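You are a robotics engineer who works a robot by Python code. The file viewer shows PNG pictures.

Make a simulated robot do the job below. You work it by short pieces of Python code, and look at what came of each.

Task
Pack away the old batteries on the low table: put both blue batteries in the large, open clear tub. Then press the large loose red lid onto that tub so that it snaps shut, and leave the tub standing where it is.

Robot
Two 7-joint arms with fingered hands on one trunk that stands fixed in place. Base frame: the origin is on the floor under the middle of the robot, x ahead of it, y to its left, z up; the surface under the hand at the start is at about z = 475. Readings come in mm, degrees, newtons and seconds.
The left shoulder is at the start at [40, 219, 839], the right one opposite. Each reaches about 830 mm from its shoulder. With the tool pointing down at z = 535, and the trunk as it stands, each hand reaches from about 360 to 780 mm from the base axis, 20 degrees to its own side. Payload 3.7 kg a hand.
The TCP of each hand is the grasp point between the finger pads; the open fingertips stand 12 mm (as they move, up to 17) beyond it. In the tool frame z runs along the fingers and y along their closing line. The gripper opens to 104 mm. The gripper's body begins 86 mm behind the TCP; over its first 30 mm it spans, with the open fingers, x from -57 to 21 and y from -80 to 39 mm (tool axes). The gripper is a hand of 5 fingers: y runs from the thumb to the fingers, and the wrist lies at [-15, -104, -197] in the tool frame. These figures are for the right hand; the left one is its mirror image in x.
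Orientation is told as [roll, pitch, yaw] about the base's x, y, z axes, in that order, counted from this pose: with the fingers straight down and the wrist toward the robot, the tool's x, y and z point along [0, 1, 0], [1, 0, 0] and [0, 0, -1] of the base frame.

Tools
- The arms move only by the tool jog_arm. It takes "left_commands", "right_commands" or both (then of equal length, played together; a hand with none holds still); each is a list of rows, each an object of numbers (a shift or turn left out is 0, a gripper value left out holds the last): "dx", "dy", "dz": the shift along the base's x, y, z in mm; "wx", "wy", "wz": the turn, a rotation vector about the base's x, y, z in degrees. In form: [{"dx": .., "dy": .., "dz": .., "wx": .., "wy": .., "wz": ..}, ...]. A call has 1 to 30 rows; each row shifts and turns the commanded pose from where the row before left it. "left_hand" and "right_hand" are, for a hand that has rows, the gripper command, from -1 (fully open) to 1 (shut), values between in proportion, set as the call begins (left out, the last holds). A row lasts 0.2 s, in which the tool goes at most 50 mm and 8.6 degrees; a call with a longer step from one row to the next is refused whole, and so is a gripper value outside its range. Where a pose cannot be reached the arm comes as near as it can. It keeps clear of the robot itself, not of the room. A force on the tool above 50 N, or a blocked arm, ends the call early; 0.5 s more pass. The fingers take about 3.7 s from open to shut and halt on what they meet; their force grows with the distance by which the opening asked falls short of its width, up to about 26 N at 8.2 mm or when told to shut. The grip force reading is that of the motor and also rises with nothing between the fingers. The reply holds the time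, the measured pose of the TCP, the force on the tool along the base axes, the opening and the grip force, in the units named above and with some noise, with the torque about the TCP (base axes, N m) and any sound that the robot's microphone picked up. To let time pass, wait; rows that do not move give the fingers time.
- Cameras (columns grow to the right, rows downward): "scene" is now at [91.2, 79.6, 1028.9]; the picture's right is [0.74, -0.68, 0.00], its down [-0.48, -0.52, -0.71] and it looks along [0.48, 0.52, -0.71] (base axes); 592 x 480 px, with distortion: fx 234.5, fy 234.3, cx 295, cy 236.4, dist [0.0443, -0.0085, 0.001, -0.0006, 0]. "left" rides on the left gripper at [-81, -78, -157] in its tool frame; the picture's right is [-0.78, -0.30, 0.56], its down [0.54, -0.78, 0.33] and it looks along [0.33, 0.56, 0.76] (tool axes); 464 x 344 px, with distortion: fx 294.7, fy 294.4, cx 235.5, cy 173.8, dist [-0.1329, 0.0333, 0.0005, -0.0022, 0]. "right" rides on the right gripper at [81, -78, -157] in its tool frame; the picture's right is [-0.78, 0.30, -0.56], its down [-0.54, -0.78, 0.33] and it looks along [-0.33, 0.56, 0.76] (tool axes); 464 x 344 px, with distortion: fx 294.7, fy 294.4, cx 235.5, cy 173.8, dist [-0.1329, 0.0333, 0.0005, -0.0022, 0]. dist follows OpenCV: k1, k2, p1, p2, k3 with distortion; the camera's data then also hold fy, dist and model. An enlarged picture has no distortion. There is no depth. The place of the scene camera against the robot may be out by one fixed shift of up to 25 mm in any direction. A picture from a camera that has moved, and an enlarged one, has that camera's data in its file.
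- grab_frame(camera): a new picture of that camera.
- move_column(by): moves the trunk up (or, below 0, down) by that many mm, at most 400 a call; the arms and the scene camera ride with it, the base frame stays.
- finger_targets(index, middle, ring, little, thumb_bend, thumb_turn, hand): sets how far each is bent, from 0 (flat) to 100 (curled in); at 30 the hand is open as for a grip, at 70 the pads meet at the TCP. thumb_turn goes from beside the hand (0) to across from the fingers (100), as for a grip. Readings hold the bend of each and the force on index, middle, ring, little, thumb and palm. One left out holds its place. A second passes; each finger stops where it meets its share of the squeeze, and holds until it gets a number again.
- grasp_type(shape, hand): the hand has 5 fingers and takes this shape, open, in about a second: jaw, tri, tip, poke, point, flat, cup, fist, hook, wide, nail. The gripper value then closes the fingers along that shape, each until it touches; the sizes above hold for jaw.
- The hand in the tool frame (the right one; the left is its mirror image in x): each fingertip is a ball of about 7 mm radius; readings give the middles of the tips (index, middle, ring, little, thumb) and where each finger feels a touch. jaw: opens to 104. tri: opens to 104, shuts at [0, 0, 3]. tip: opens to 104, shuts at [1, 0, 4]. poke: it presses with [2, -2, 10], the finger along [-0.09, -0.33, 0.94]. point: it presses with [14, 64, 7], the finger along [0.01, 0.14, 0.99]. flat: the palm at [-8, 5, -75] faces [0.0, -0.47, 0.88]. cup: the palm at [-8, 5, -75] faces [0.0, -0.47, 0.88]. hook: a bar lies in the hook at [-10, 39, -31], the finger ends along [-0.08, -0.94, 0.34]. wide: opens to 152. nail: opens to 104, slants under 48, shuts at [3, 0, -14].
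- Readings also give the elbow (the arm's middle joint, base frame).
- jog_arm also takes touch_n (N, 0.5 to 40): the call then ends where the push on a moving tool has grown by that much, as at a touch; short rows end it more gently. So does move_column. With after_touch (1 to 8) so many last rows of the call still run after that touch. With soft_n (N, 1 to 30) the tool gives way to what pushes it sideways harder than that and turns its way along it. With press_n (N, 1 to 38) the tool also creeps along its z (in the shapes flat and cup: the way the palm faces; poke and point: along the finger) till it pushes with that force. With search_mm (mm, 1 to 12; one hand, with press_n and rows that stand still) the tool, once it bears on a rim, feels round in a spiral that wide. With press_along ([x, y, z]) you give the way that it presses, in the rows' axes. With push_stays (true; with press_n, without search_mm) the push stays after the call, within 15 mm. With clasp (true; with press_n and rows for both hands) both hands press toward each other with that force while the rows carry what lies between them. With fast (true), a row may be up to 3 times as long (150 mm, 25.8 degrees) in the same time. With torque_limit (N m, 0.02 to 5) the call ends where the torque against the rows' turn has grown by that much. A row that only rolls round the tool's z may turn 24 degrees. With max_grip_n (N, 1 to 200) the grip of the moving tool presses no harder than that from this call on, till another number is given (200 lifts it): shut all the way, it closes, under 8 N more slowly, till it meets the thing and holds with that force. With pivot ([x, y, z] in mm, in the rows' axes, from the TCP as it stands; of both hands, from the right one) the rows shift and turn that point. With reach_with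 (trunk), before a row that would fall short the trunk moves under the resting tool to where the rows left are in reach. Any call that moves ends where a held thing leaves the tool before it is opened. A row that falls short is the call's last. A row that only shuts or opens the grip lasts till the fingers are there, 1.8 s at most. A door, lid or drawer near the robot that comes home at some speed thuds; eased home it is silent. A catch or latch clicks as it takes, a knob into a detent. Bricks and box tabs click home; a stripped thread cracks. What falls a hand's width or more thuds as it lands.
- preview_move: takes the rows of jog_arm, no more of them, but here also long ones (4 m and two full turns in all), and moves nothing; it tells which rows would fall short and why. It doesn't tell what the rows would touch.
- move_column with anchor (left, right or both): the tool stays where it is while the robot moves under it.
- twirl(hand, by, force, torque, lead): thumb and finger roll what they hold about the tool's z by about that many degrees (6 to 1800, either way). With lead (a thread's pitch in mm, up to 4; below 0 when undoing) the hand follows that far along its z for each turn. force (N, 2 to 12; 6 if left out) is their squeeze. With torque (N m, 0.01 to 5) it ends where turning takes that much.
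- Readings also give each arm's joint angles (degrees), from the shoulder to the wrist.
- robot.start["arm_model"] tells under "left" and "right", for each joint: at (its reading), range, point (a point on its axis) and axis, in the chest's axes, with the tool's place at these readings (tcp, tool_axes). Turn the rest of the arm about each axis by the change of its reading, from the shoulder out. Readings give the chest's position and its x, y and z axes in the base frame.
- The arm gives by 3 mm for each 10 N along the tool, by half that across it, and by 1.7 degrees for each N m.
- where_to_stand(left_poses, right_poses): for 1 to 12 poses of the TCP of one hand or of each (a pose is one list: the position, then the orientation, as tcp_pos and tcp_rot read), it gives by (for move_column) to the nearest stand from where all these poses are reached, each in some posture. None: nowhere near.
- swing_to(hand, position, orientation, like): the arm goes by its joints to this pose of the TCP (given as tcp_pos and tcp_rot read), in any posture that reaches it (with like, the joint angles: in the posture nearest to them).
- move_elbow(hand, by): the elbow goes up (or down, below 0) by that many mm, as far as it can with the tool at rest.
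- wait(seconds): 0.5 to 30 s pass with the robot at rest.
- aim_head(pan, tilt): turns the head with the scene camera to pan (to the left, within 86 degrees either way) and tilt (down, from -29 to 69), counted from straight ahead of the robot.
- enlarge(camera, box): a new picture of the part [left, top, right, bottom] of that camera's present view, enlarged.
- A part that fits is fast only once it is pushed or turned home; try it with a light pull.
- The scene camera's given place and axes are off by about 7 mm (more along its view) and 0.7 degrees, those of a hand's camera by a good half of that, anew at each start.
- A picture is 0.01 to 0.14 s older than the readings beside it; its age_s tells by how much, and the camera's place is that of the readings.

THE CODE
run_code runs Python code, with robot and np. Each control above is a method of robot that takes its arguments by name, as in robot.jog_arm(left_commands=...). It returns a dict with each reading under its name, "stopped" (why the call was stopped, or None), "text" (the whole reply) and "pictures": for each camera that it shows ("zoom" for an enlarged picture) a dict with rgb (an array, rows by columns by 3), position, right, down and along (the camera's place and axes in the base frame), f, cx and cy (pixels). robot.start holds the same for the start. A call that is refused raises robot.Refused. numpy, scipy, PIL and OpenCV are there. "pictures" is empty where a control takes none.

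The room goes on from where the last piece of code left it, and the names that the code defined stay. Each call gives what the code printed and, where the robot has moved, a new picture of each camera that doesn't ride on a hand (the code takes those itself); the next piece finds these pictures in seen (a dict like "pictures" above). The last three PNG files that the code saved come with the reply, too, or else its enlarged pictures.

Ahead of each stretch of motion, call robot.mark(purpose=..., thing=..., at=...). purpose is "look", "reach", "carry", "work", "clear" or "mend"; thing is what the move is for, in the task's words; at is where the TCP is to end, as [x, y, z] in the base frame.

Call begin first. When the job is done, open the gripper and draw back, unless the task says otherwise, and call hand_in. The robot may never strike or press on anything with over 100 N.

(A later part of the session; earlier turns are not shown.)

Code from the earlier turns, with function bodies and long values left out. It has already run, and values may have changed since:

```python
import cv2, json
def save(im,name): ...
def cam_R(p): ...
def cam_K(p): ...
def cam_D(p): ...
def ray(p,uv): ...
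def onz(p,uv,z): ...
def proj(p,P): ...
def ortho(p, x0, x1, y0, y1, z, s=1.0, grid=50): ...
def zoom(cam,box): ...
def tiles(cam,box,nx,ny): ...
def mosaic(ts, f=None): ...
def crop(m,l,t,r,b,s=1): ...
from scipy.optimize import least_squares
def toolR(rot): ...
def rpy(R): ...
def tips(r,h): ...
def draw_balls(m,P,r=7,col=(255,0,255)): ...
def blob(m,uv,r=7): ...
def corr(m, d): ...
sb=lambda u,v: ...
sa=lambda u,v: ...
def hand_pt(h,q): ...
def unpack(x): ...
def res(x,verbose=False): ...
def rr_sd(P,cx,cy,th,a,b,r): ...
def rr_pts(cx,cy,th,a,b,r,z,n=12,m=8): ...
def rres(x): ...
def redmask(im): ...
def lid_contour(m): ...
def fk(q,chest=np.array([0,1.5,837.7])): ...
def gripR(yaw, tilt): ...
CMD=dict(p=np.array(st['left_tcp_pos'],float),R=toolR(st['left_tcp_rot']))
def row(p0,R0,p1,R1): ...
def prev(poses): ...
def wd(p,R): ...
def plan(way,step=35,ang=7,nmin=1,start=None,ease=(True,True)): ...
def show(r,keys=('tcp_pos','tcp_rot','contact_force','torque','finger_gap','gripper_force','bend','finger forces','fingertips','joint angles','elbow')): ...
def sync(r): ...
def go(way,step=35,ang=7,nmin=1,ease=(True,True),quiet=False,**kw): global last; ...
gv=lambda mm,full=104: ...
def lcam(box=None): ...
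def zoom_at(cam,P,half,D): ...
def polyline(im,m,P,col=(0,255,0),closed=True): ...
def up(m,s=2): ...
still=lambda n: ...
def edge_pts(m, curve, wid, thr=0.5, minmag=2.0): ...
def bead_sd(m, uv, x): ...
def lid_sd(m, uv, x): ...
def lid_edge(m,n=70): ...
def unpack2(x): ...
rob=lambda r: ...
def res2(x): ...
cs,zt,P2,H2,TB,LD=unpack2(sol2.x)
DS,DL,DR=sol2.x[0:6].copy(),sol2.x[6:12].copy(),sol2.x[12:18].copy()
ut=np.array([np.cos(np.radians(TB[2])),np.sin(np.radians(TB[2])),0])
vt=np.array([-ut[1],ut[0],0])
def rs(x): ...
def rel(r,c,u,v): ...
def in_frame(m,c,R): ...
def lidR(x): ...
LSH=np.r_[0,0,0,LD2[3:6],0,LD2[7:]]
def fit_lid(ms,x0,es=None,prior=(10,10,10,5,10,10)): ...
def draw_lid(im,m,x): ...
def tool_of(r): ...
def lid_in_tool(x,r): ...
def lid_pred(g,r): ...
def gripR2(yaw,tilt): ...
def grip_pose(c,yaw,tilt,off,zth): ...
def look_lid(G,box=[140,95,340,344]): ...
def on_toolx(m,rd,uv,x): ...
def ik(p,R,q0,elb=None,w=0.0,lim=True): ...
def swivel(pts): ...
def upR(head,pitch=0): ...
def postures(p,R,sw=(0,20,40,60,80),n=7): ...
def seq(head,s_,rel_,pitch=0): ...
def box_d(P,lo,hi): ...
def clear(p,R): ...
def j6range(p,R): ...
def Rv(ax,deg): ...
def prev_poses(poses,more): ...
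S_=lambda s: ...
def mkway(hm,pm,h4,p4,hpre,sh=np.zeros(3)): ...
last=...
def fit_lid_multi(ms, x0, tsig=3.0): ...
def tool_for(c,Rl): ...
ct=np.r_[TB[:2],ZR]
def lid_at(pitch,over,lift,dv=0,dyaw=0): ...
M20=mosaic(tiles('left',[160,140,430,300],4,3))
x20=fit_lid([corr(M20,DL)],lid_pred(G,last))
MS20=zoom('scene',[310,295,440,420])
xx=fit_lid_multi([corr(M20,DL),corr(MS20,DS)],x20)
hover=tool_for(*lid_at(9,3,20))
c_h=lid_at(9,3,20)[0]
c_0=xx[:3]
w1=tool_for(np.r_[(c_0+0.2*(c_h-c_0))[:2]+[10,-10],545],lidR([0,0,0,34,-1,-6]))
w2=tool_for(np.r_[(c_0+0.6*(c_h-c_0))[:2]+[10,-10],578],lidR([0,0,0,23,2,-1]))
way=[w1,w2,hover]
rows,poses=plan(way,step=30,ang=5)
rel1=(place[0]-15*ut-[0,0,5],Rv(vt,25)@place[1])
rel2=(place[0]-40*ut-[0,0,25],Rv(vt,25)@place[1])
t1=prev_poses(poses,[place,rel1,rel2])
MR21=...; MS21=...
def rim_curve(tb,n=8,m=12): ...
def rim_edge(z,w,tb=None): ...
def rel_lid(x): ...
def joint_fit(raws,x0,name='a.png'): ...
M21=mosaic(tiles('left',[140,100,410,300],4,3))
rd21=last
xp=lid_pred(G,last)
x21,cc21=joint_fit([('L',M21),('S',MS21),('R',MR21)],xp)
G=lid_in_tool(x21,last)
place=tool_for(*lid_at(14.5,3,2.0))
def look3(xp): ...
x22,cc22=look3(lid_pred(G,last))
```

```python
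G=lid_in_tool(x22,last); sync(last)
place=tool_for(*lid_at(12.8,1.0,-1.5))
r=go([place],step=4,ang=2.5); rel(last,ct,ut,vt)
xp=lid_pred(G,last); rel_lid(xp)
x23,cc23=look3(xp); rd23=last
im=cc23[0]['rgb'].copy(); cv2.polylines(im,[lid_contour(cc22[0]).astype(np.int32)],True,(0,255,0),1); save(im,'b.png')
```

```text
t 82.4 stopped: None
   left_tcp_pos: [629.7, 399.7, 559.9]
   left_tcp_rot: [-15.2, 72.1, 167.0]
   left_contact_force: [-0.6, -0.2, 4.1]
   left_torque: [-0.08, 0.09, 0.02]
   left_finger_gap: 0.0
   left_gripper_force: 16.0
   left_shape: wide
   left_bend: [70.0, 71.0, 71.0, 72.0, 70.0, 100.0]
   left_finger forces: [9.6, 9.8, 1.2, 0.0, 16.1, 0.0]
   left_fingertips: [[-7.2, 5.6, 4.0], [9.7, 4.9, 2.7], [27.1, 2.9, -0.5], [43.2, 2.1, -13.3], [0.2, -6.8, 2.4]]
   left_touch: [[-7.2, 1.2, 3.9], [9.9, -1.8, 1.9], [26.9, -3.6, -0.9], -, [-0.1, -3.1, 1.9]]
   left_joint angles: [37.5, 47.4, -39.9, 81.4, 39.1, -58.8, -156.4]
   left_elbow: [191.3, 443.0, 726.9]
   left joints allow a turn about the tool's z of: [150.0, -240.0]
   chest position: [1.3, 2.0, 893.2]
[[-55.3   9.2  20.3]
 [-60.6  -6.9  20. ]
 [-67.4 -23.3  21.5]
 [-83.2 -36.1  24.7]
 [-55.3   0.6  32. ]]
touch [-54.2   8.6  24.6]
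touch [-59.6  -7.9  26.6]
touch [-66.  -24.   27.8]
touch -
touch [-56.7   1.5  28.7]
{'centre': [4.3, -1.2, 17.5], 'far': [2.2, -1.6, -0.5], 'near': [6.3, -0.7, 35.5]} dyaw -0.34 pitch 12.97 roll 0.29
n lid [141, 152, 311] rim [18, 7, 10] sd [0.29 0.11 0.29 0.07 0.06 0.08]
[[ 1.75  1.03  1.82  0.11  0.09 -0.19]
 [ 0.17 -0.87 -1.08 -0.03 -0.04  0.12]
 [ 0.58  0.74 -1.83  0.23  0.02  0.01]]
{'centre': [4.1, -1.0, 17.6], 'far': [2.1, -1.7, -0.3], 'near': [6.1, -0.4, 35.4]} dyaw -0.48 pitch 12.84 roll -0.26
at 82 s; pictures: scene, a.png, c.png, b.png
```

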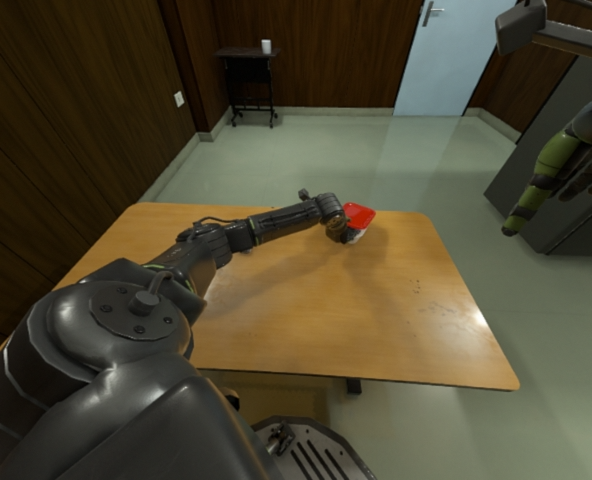

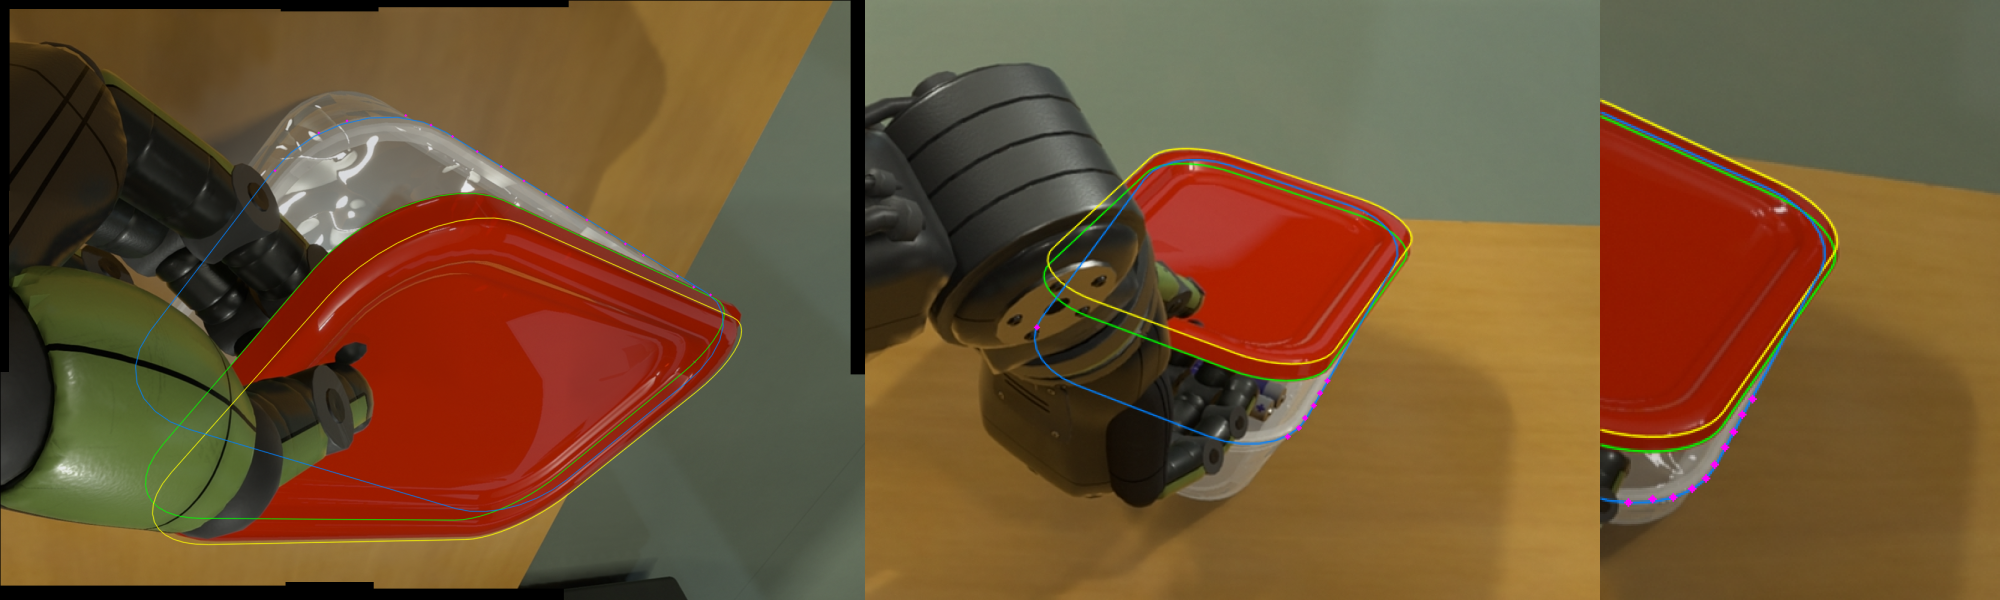

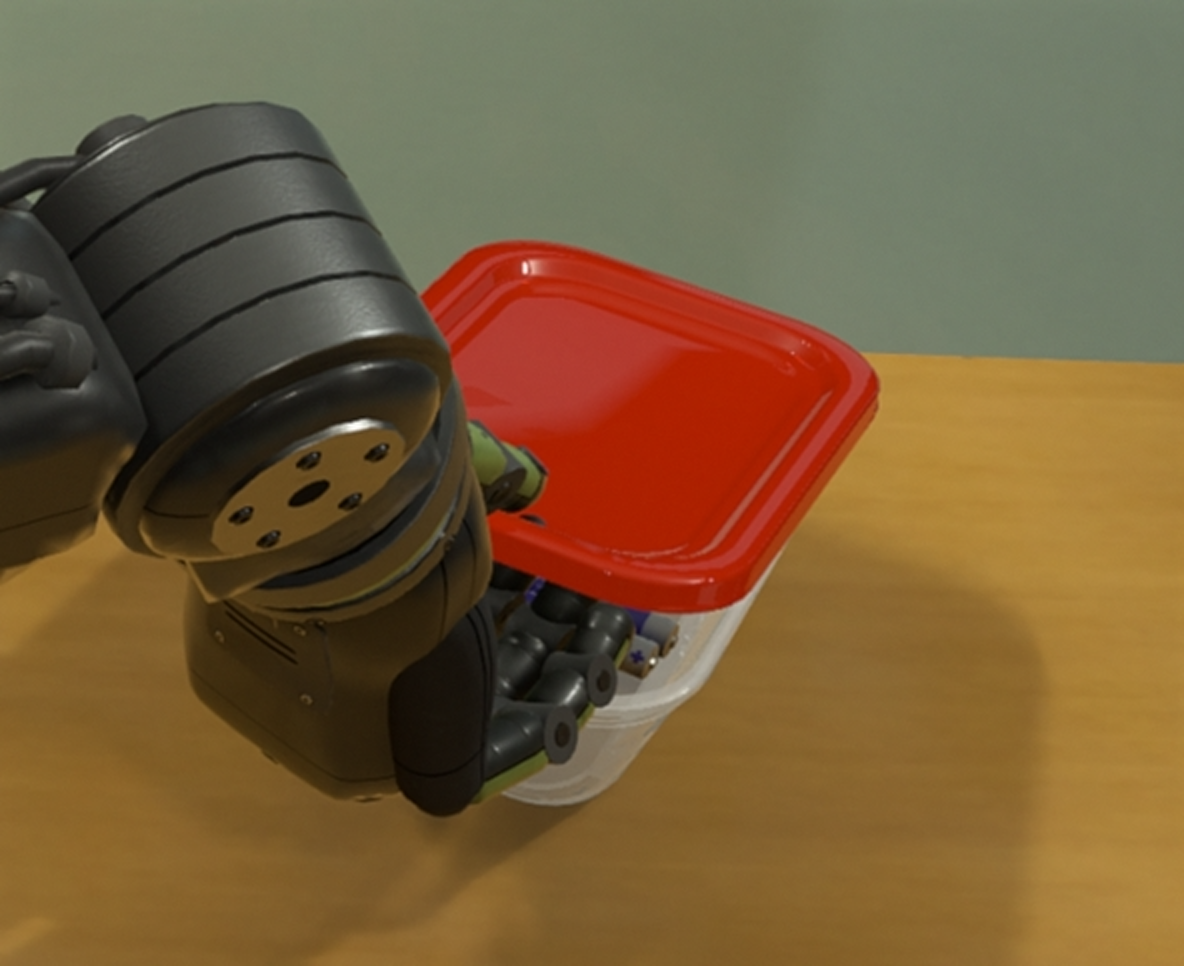

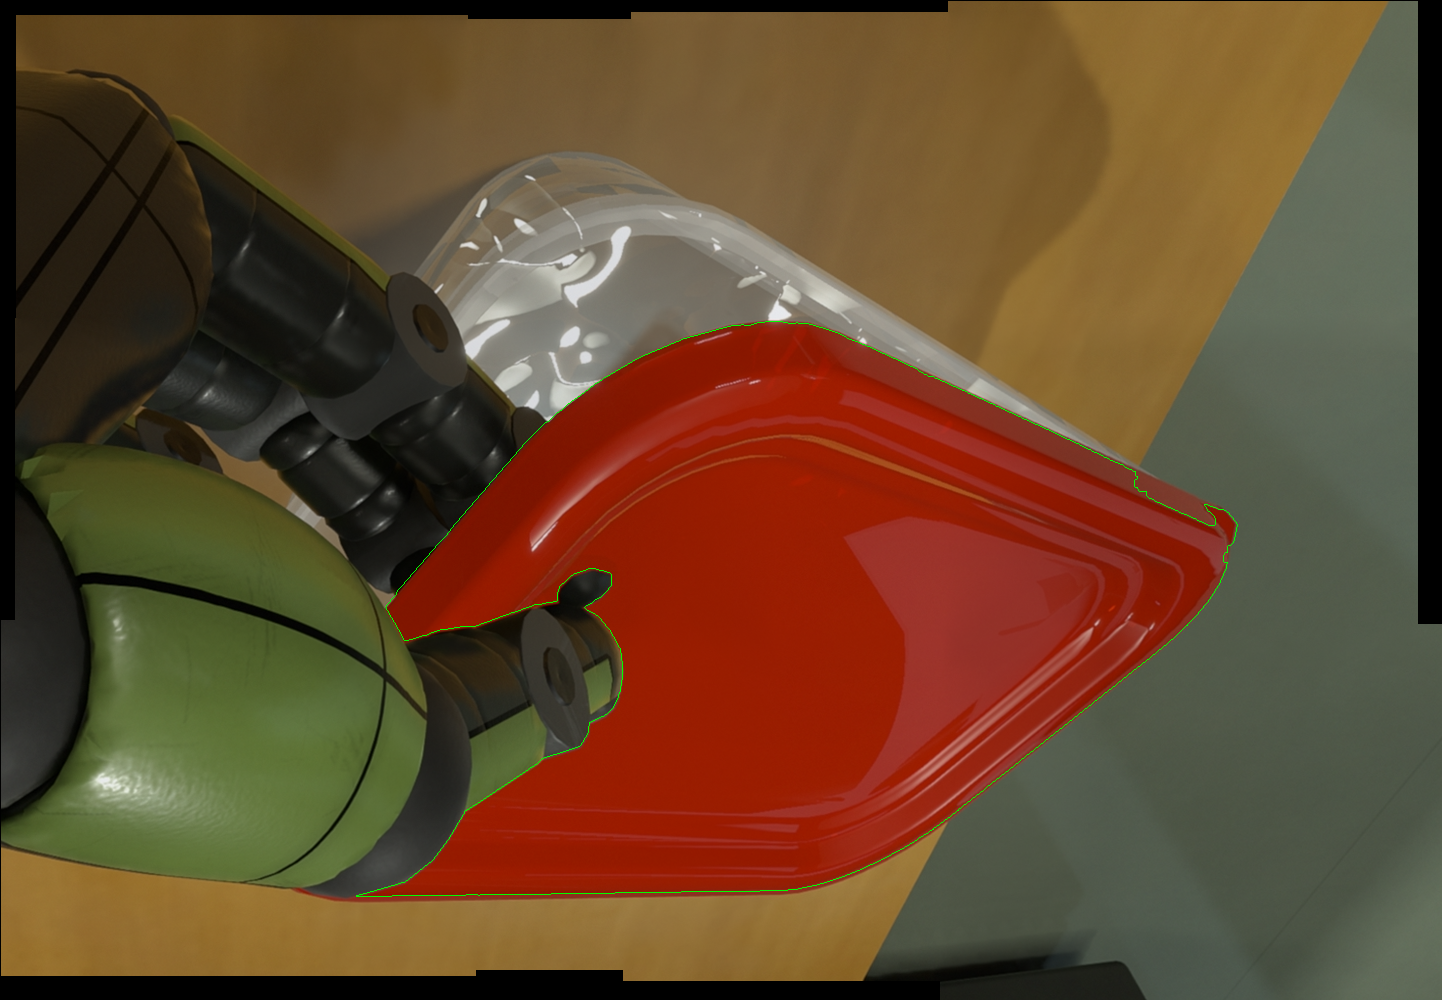

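```python
G=lid_in_tool(x23,last); sync(last)
place=tool_for(*lid_at(14.0,1.0,-0.3,dv=0.2))
r=go([(place[0]+[0,0,0.7],place[1])],step=5,ang=2.5,nmin=2,quiet=True); print(r['left_contact_force'],r['left_finger forces']); rel(last,ct,ut,vt)
xp=lid_pred(G,last); x24,cc24=look3(xp)
T=x24[:3]+lidR(x24)@np.array([TB[3],0,6])-ct
if abs(T@vt)<1.3 and -0.5<T@ut-TB[3]<3 and T[2]<2:
    r=robot.finger_targets(thumb_bend=52,hand='left'); last=r; show(r); rel(last,ct,ut,vt)
    x24,cc24=look3(x24)
```

```text
[0.3, -0.2, -0.1] [10.1, 3.5, 1.9, 0.0, 15.4, 0.0]
[[-55.7  11.   21.8]
 [-60.9  -5.1  21.5]
 [-67.5 -21.6  23. ]
 [-83.1 -34.6  26.5]
 [-55.5   2.4  33.5]]
touch [-56.3  10.6  25.9]
touch [-60.3  -6.8  26.5]
touch [-66.4 -22.4  28.5]
touch -
touch [-57.1   3.8  29.7]
n lid [145, 145, 307] rim [16, 9, 12] sd [0.26 0.11 0.29 0.07 0.06 0.08]
[[ 0.91  1.76  2.15 -0.01 -0.03 -0.16]
 [-0.06 -0.57 -1.31 -0.01 -0.05  0.13]
 [ 0.41  0.87 -1.93  0.21 -0.    0.01]]
{'centre': [2.1, 0.0, 18.2], 'far': [-0.1, -0.1, -0.5], 'near': [4.3, 0.1, 36.9]} dyaw -0.09 pitch 13.45 roll 0.09
t 84.2 stopped: None
   left_tcp_pos: [628.2, 400.1, 561.3]
   left_tcp_rot: [-14.4, 71.4, 168.3]
   left_contact_force: [0.2, -0.1, 0.4]
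   left_mean force: [0.09, -0.11, -0.37]
   left_torque: [-0.03, -0.02, -0.01]
   left_finger_gap: 21.3
   left_gripper_force: 0.0
   left_shape: fingers
   left_bend: [70.0, 71.0, 71.0, 72.0, 58.0, 100.0]
   left_finger forces: [0.1, 0.0, 0.1, 0.0, 0.0, 0.0]
   left_fingertips: [[-7.2, 5.6, 4.0], [10.1, 4.4, 2.9], [27.1, 2.9, -0.5], [43.2, 2.1, -13.3], [2.1, -29.9, 3.7]]
   left_joint angles: [38.0, 47.5, -39.9, 81.6, 39.4, -60.2, -156.1]
   left_elbow: [190.4, 445.5, 728.5]
   chest position: [1.8, 2.3, 893.2]
[[-56.7  10.1  21.7]
 [-61.7  -6.6  21.8]
 [-68.6 -22.5  22.9]
 [-84.1 -35.5  26.4]
 [-49.3  -4.1  54.7]]
n lid [147, 145, 302] rim [13, 9, 12] sd [0.28 0.12 0.29 0.07 0.06 0.08]
[[ 1.17  2.23  1.81  0.11 -0.08 -0.13]
 [ 0.18 -0.53 -1.3  -0.01 -0.05  0.09]
 [ 0.19  0.76 -2.09  0.2   0.03  0.04]]
{'centre': [3.2, 0.4, 19.6], 'far': [0.6, 0.5, -0.6], 'near': [5.7, 0.3, 39.9]} dyaw 0.07 pitch 14.61 roll 0.16
at 84 s; pictures: scene, a.png, b.png, c.png
```

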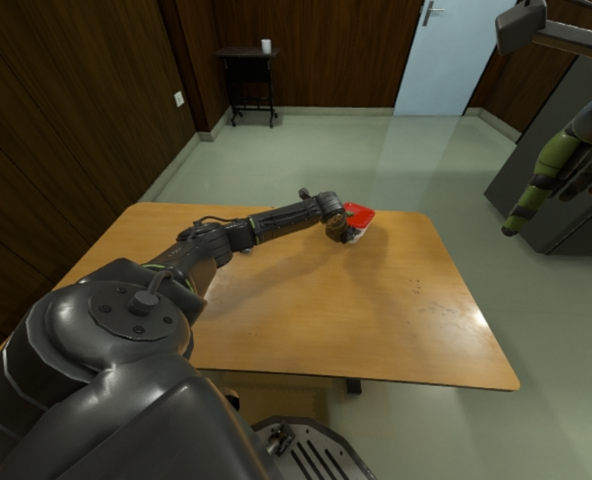

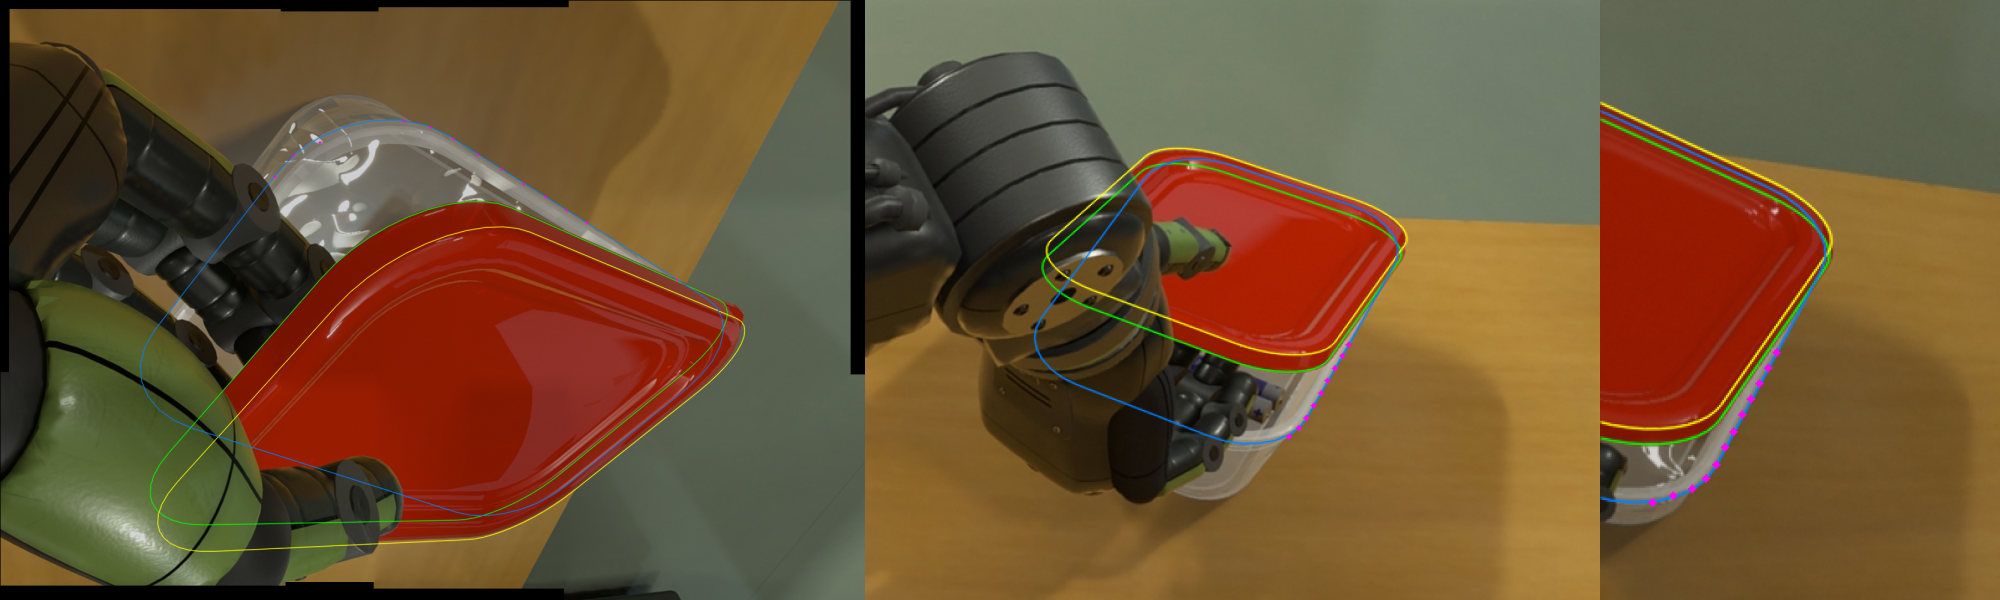

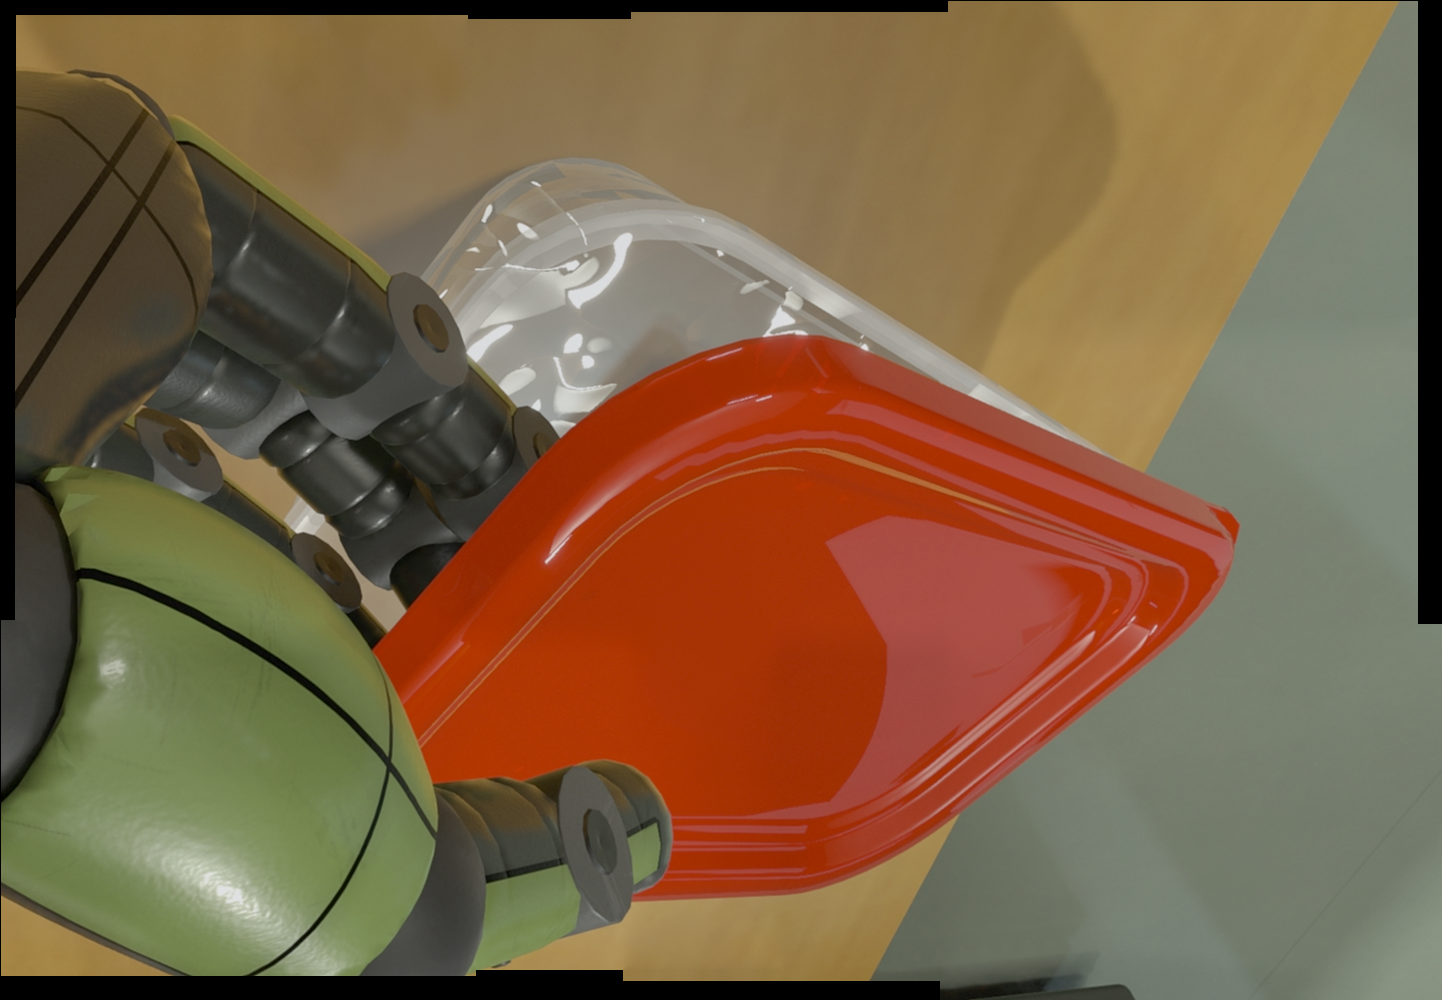

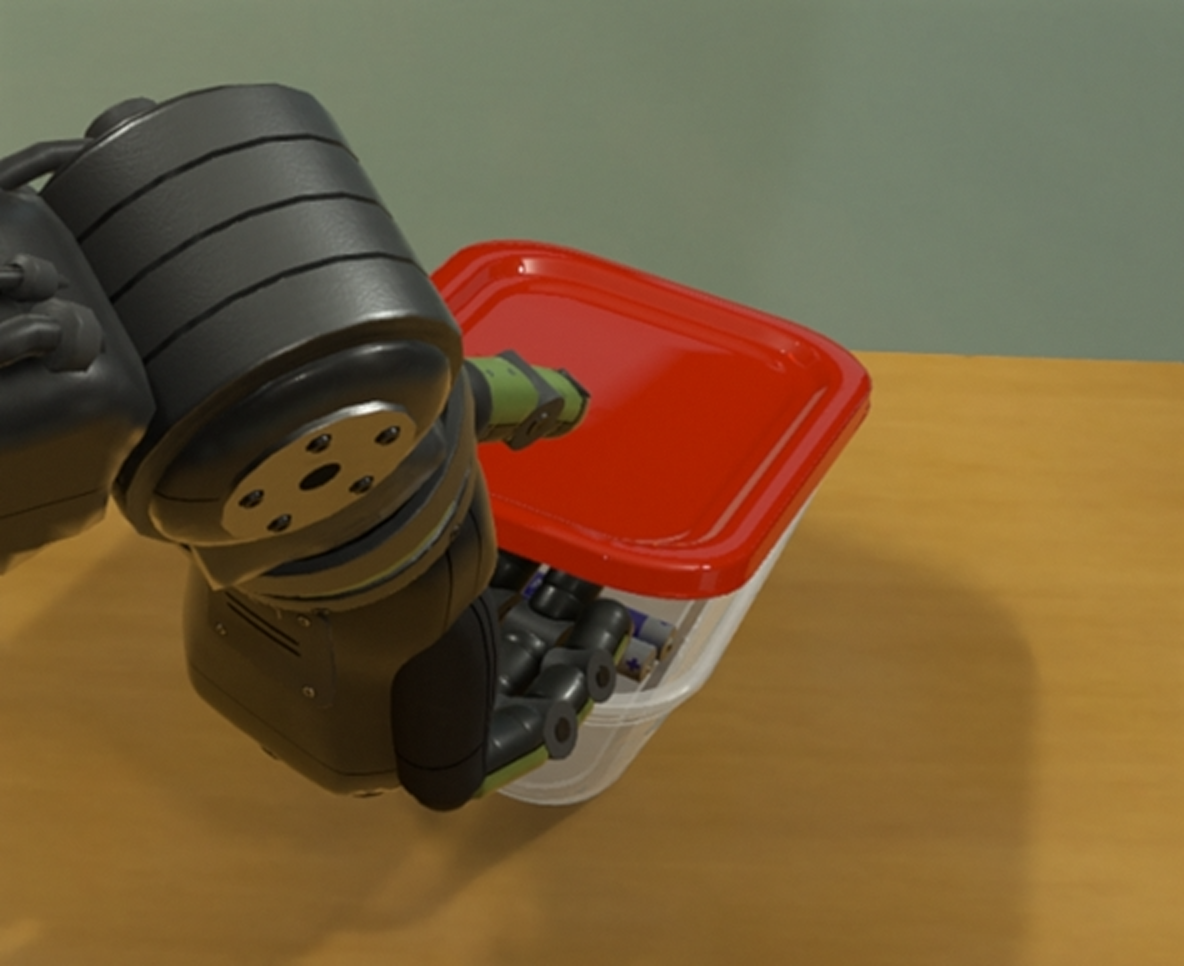

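```python
sync(last); it=np.array([-7.2,5.6,4.0]); ax=vt*0.985+ut*0.17; ax/=np.linalg.norm(ax); R0_=CMD['R']
def ip(u,h,a):
    R=Rv(ax,a)@R0_; return (ct+u*ut+10.1*vt+[0,0,h]-R@it,R)
way=[ip(-66,17.5,12),ip(-76,13.5,21),ip(-86,11.5,22),ip(-104,4,22)]
rows,poses=plan(way,step=6,ang=4); t2=robot.preview_move(left_commands=rows)['text']; print(len(rows),t2)
if 'every row' in t2:
    robot.mark(purpose='clear',thing='large red lid',at=[float(v) for v in way[-1][0]])
    r=go(way,step=6,ang=4); rel(last,ct,ut,vt)
    x25,cc25=look3(np.r_[ct-[0,0,5],TB[2],0,0])
```

```text
12 every row is in reach
left fingertips at the last pose, as now bent (base frame): [[585.0, 395.0, 538.0], [585.0, 378.0, 538.0], [584.0, 361.0, 541.0], [575.0, 345.0, 549.0], [607.0, 385.0, 565.0]]
t 87.0 stopped: None
   left_tcp_pos: [585.6, 386.9, 543.0]
   left_tcp_rot: [-4.1, 50.1, 177.5]
   left_contact_force: [-0.4, 0.4, 0.1]
   left_torque: [0.01, -0.02, 0.01]
   left_finger_gap: 23.5
   left_gripper_force: 0.0
   left_shape: fingers
   left_bend: [70.0, 71.0, 71.0, 72.0, 58.0, 100.0]
   left_finger forces: [0.0, 0.0, 0.1, 0.0, 0.0, 0.1]
   left_fingertips: [[-7.2, 5.6, 4.0], [10.1, 4.4, 2.9], [27.1, 2.9, -0.5], [43.2, 2.1, -13.3], [3.2, -30.6, 3.0]]
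   left_joint angles: [45.5, 45.3, -42.8, 77.1, 51.7, -82.3, -161.5]
   left_elbow: [217.9, 438.7, 740.7]
   left joints allow a turn about the tool's z of: [120.0, -210.0]
   chest position: [1.8, 2.3, 893.2]
[[-103.7    9.7    2.8]
 [-108.4   -7.     3.7]
 [-114.6  -23.1    6.2]
 [-128.   -36.5   14.3]
 [ -85.3   -7.6   30.8]]
n lid [140, 139, 335] rim [0, 1, 0] sd [1.05 0.5  1.02 0.07 0.12 0.1 ]
[[ 1.08  1.65  1.08 -0.03  0.1  -0.15]
 [-0.45 -0.22  0.69 -0.1  -0.05  0.04]
 [ 0.17  0.63 -1.32  0.11 -0.1   0.02]]
{'centre': [-0.6, 0.8, -1.8], 'far': [-0.6, 0.7, -2.1], 'near': [-0.6, 1.0, -1.4]} dyaw -0.11 pitch 0.27 roll 0.47
at 87 s; pictures: scene, a.png, b.png, c.png
```

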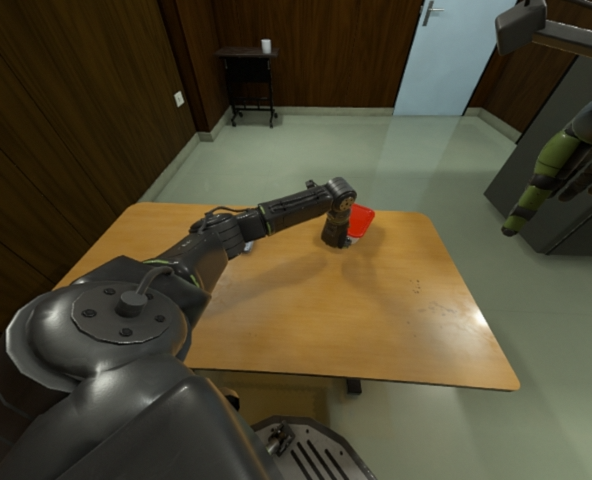

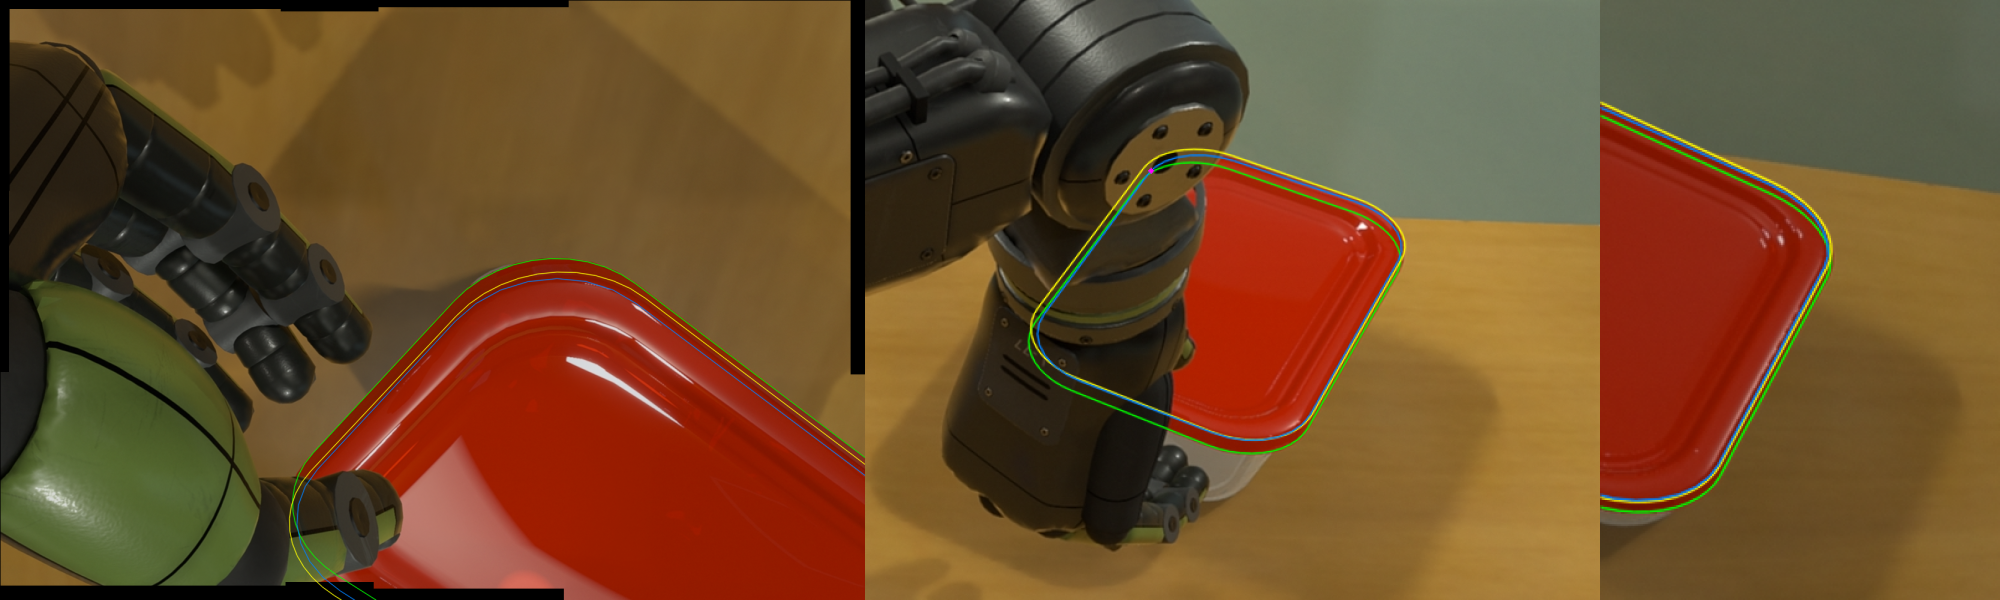

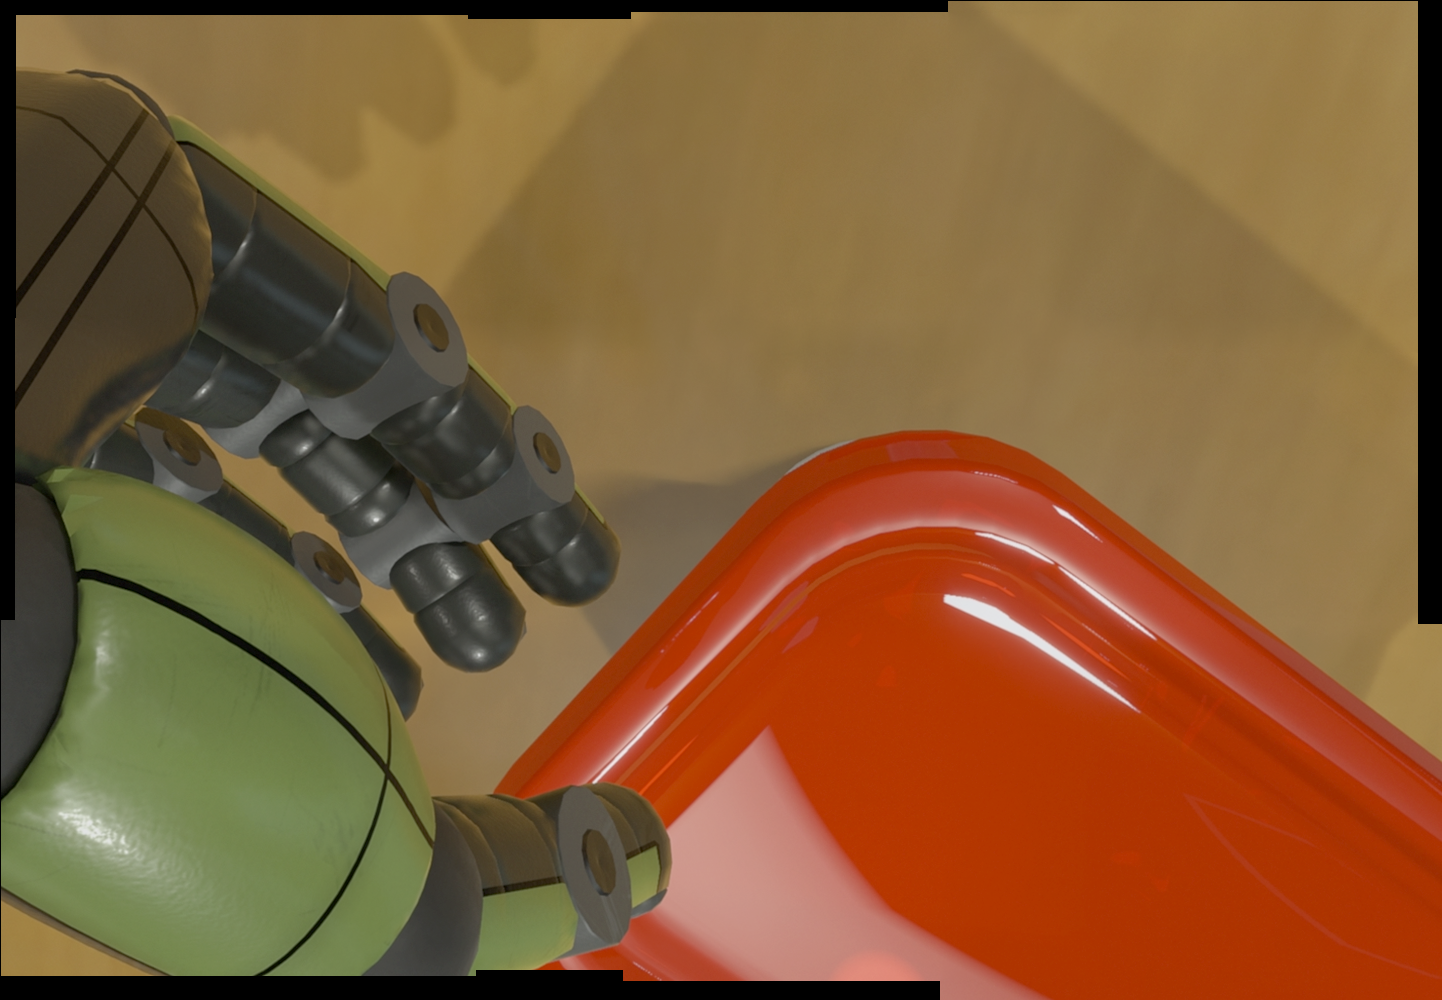

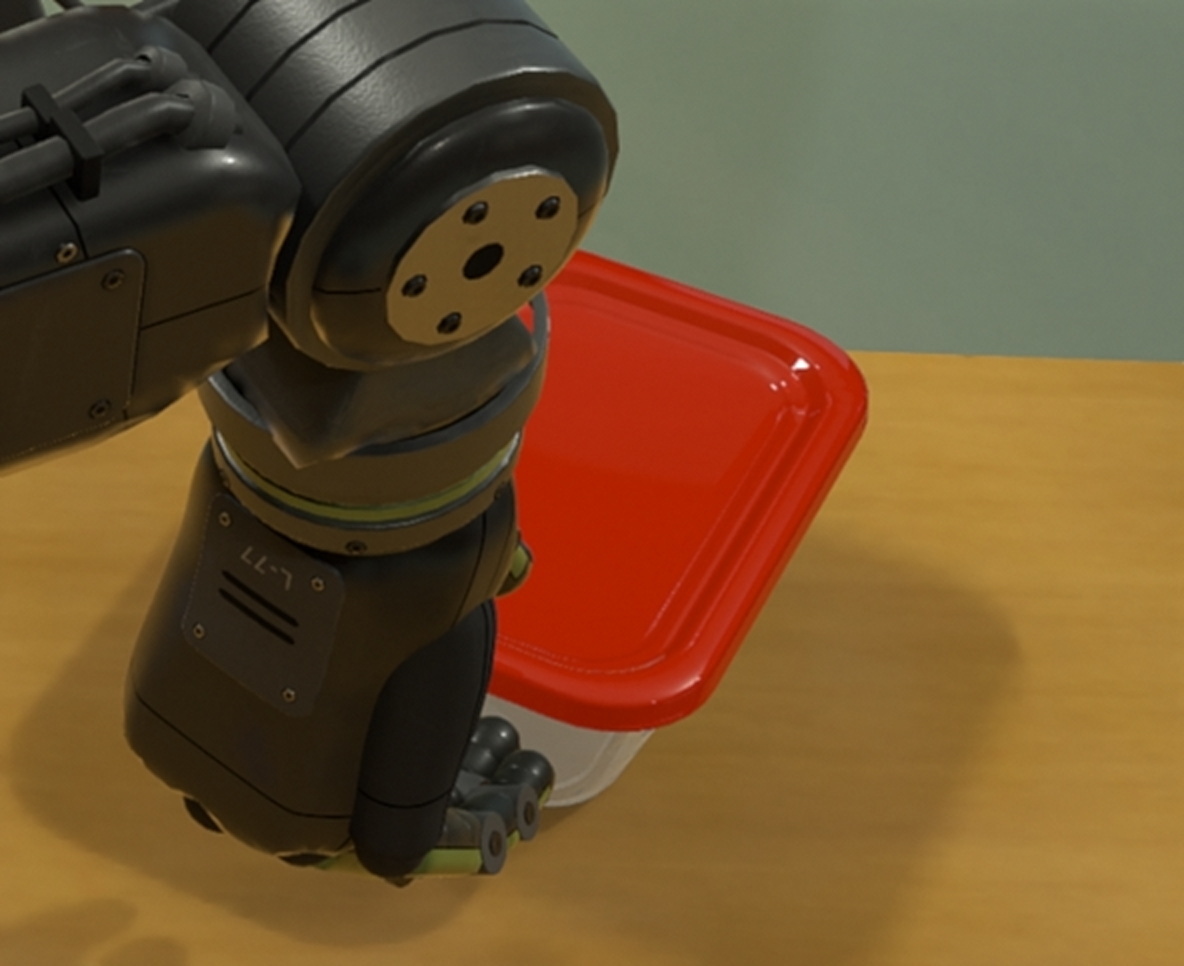

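```python
S25=zoom('scene',[335,195,385,250]); R25=zoom('right',[0,10,100,125])
sync(last)
def ip(u,h,a,v=11):
    R=Rv(ax,a)@R0_; return (ct+u*ut+v*vt+[0,0,h]-R@it,R)
way=[ip(-103,19,18),ip(-75,33,7),ip(-5,34,0),ip(26,25,-1)]
rows,poses=plan(way+[ip(26,10,-1)],step=16,ang=4); t2=robot.preview_move(left_commands=rows)['text']; print(len(rows),t2)
if 'every row' in t2:
    robot.mark(purpose='reach',thing='large red lid',at=[float(v) for v in ip(26,17,-1)[0]])
    r=go(way,step=16,ang=4,quiet=True); print(r['stopped'],r['left_contact_force'],r['left_finger forces']); rel(last,ct,ut,vt)
    if not r['stopped']:
        r=go([ip(26,11,-1)],step=3.5,ease=(False,False),touch_n=3); rel(last,ct,ut,vt)
    x26,cc26=look3(x25)
```

```text
13 every row is in reach
left fingertips at the last pose, as now bent (base frame): [[709.0, 433.0, 545.0], [709.0, 416.0, 544.0], [707.0, 398.0, 546.0], [696.0, 382.0, 549.0], [720.0, 420.0, 579.0]]
None [0.4, 0.1, 0.1] [0.0, 0.0, 0.0, 0.1, 0.0, 0.0]
[[ 27.6  12.7  27.1]
 [ 22.7  -4.   27.2]
 [ 15.8 -19.9  28.3]
 [  0.1 -32.9  31.7]
 [ 34.   -2.4  61. ]]
t 90.9 stopped: stopped in row 3 (left hand): the force on the tool changed by as much as was asked; the commanded pose now lies on the row's line, as far along as the tool got
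   left_tcp_pos: [708.3, 426.2, 564.4]
   left_tcp_rot: [-14.5, 71.9, 168.1]
   left_contact_force: [0.6, 0.4, 0.4]
   left_torque: [-0.02, 0.02, -0.02]
   left_finger_gap: 23.8
   left_gripper_force: 0.6
   left_shape: fingers
   left_bend: [70.0, 71.0, 71.0, 72.0, 58.0, 100.0]
   left_finger forces: [0.0, 1.1, 0.0, 0.0, 0.0, 0.1]
   left_fingertips: [[-7.2, 5.6, 4.0], [9.4, 4.0, 2.9], [27.1, 2.9, -0.5], [43.2, 2.1, -13.3], [3.2, -30.6, 3.0]]
   left_touch: [-, [11.4, 43.3, -28.1], -, -, -]
   left_joint angles: [52.1, 35.7, -40.9, 52.0, 43.5, -53.8, -173.3]
   left_elbow: [259.4, 394.3, 745.3]
   left joints allow a turn about the tool's z of: [160.0, -20.0]
   chest position: [2.0, 2.2, 893.3]
   stopped in row 3 (left hand): the force on the tool changed by as much as was asked; the commanded pose now lies on the row's line, as far along as the tool got
[[ 27.5  12.8  24.8]
 [ 22.8  -3.2  25.4]
 [ 15.6 -19.8  26.1]
 [ -0.  -32.7  29.4]
 [ 33.9  -2.3  58.7]]
touch -
touch [-17.2   7.1  -2.8]
touch -
touch -
touch -
n lid [81, 144, 155] rim [1, 0, 1] sd [0.62 0.9  0.7  0.08 0.08 0.12]
[[-0.73  1.01  2.57  0.14  0.09 -0.15]
 [-0.29  0.16  0.7  -0.09 -0.04  0.05]
 [-0.1   0.48 -1.21  0.06 -0.06 -0.01]]
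{'centre': [-1.3, 0.1, -1.5], 'far': [-1.3, 0.1, -1.8], 'near': [-1.3, 0.1, -1.1]} dyaw -0.02 pitch 0.27 roll 0.11
at 91 s; pictures: scene, a.png, b.png, c.png
```

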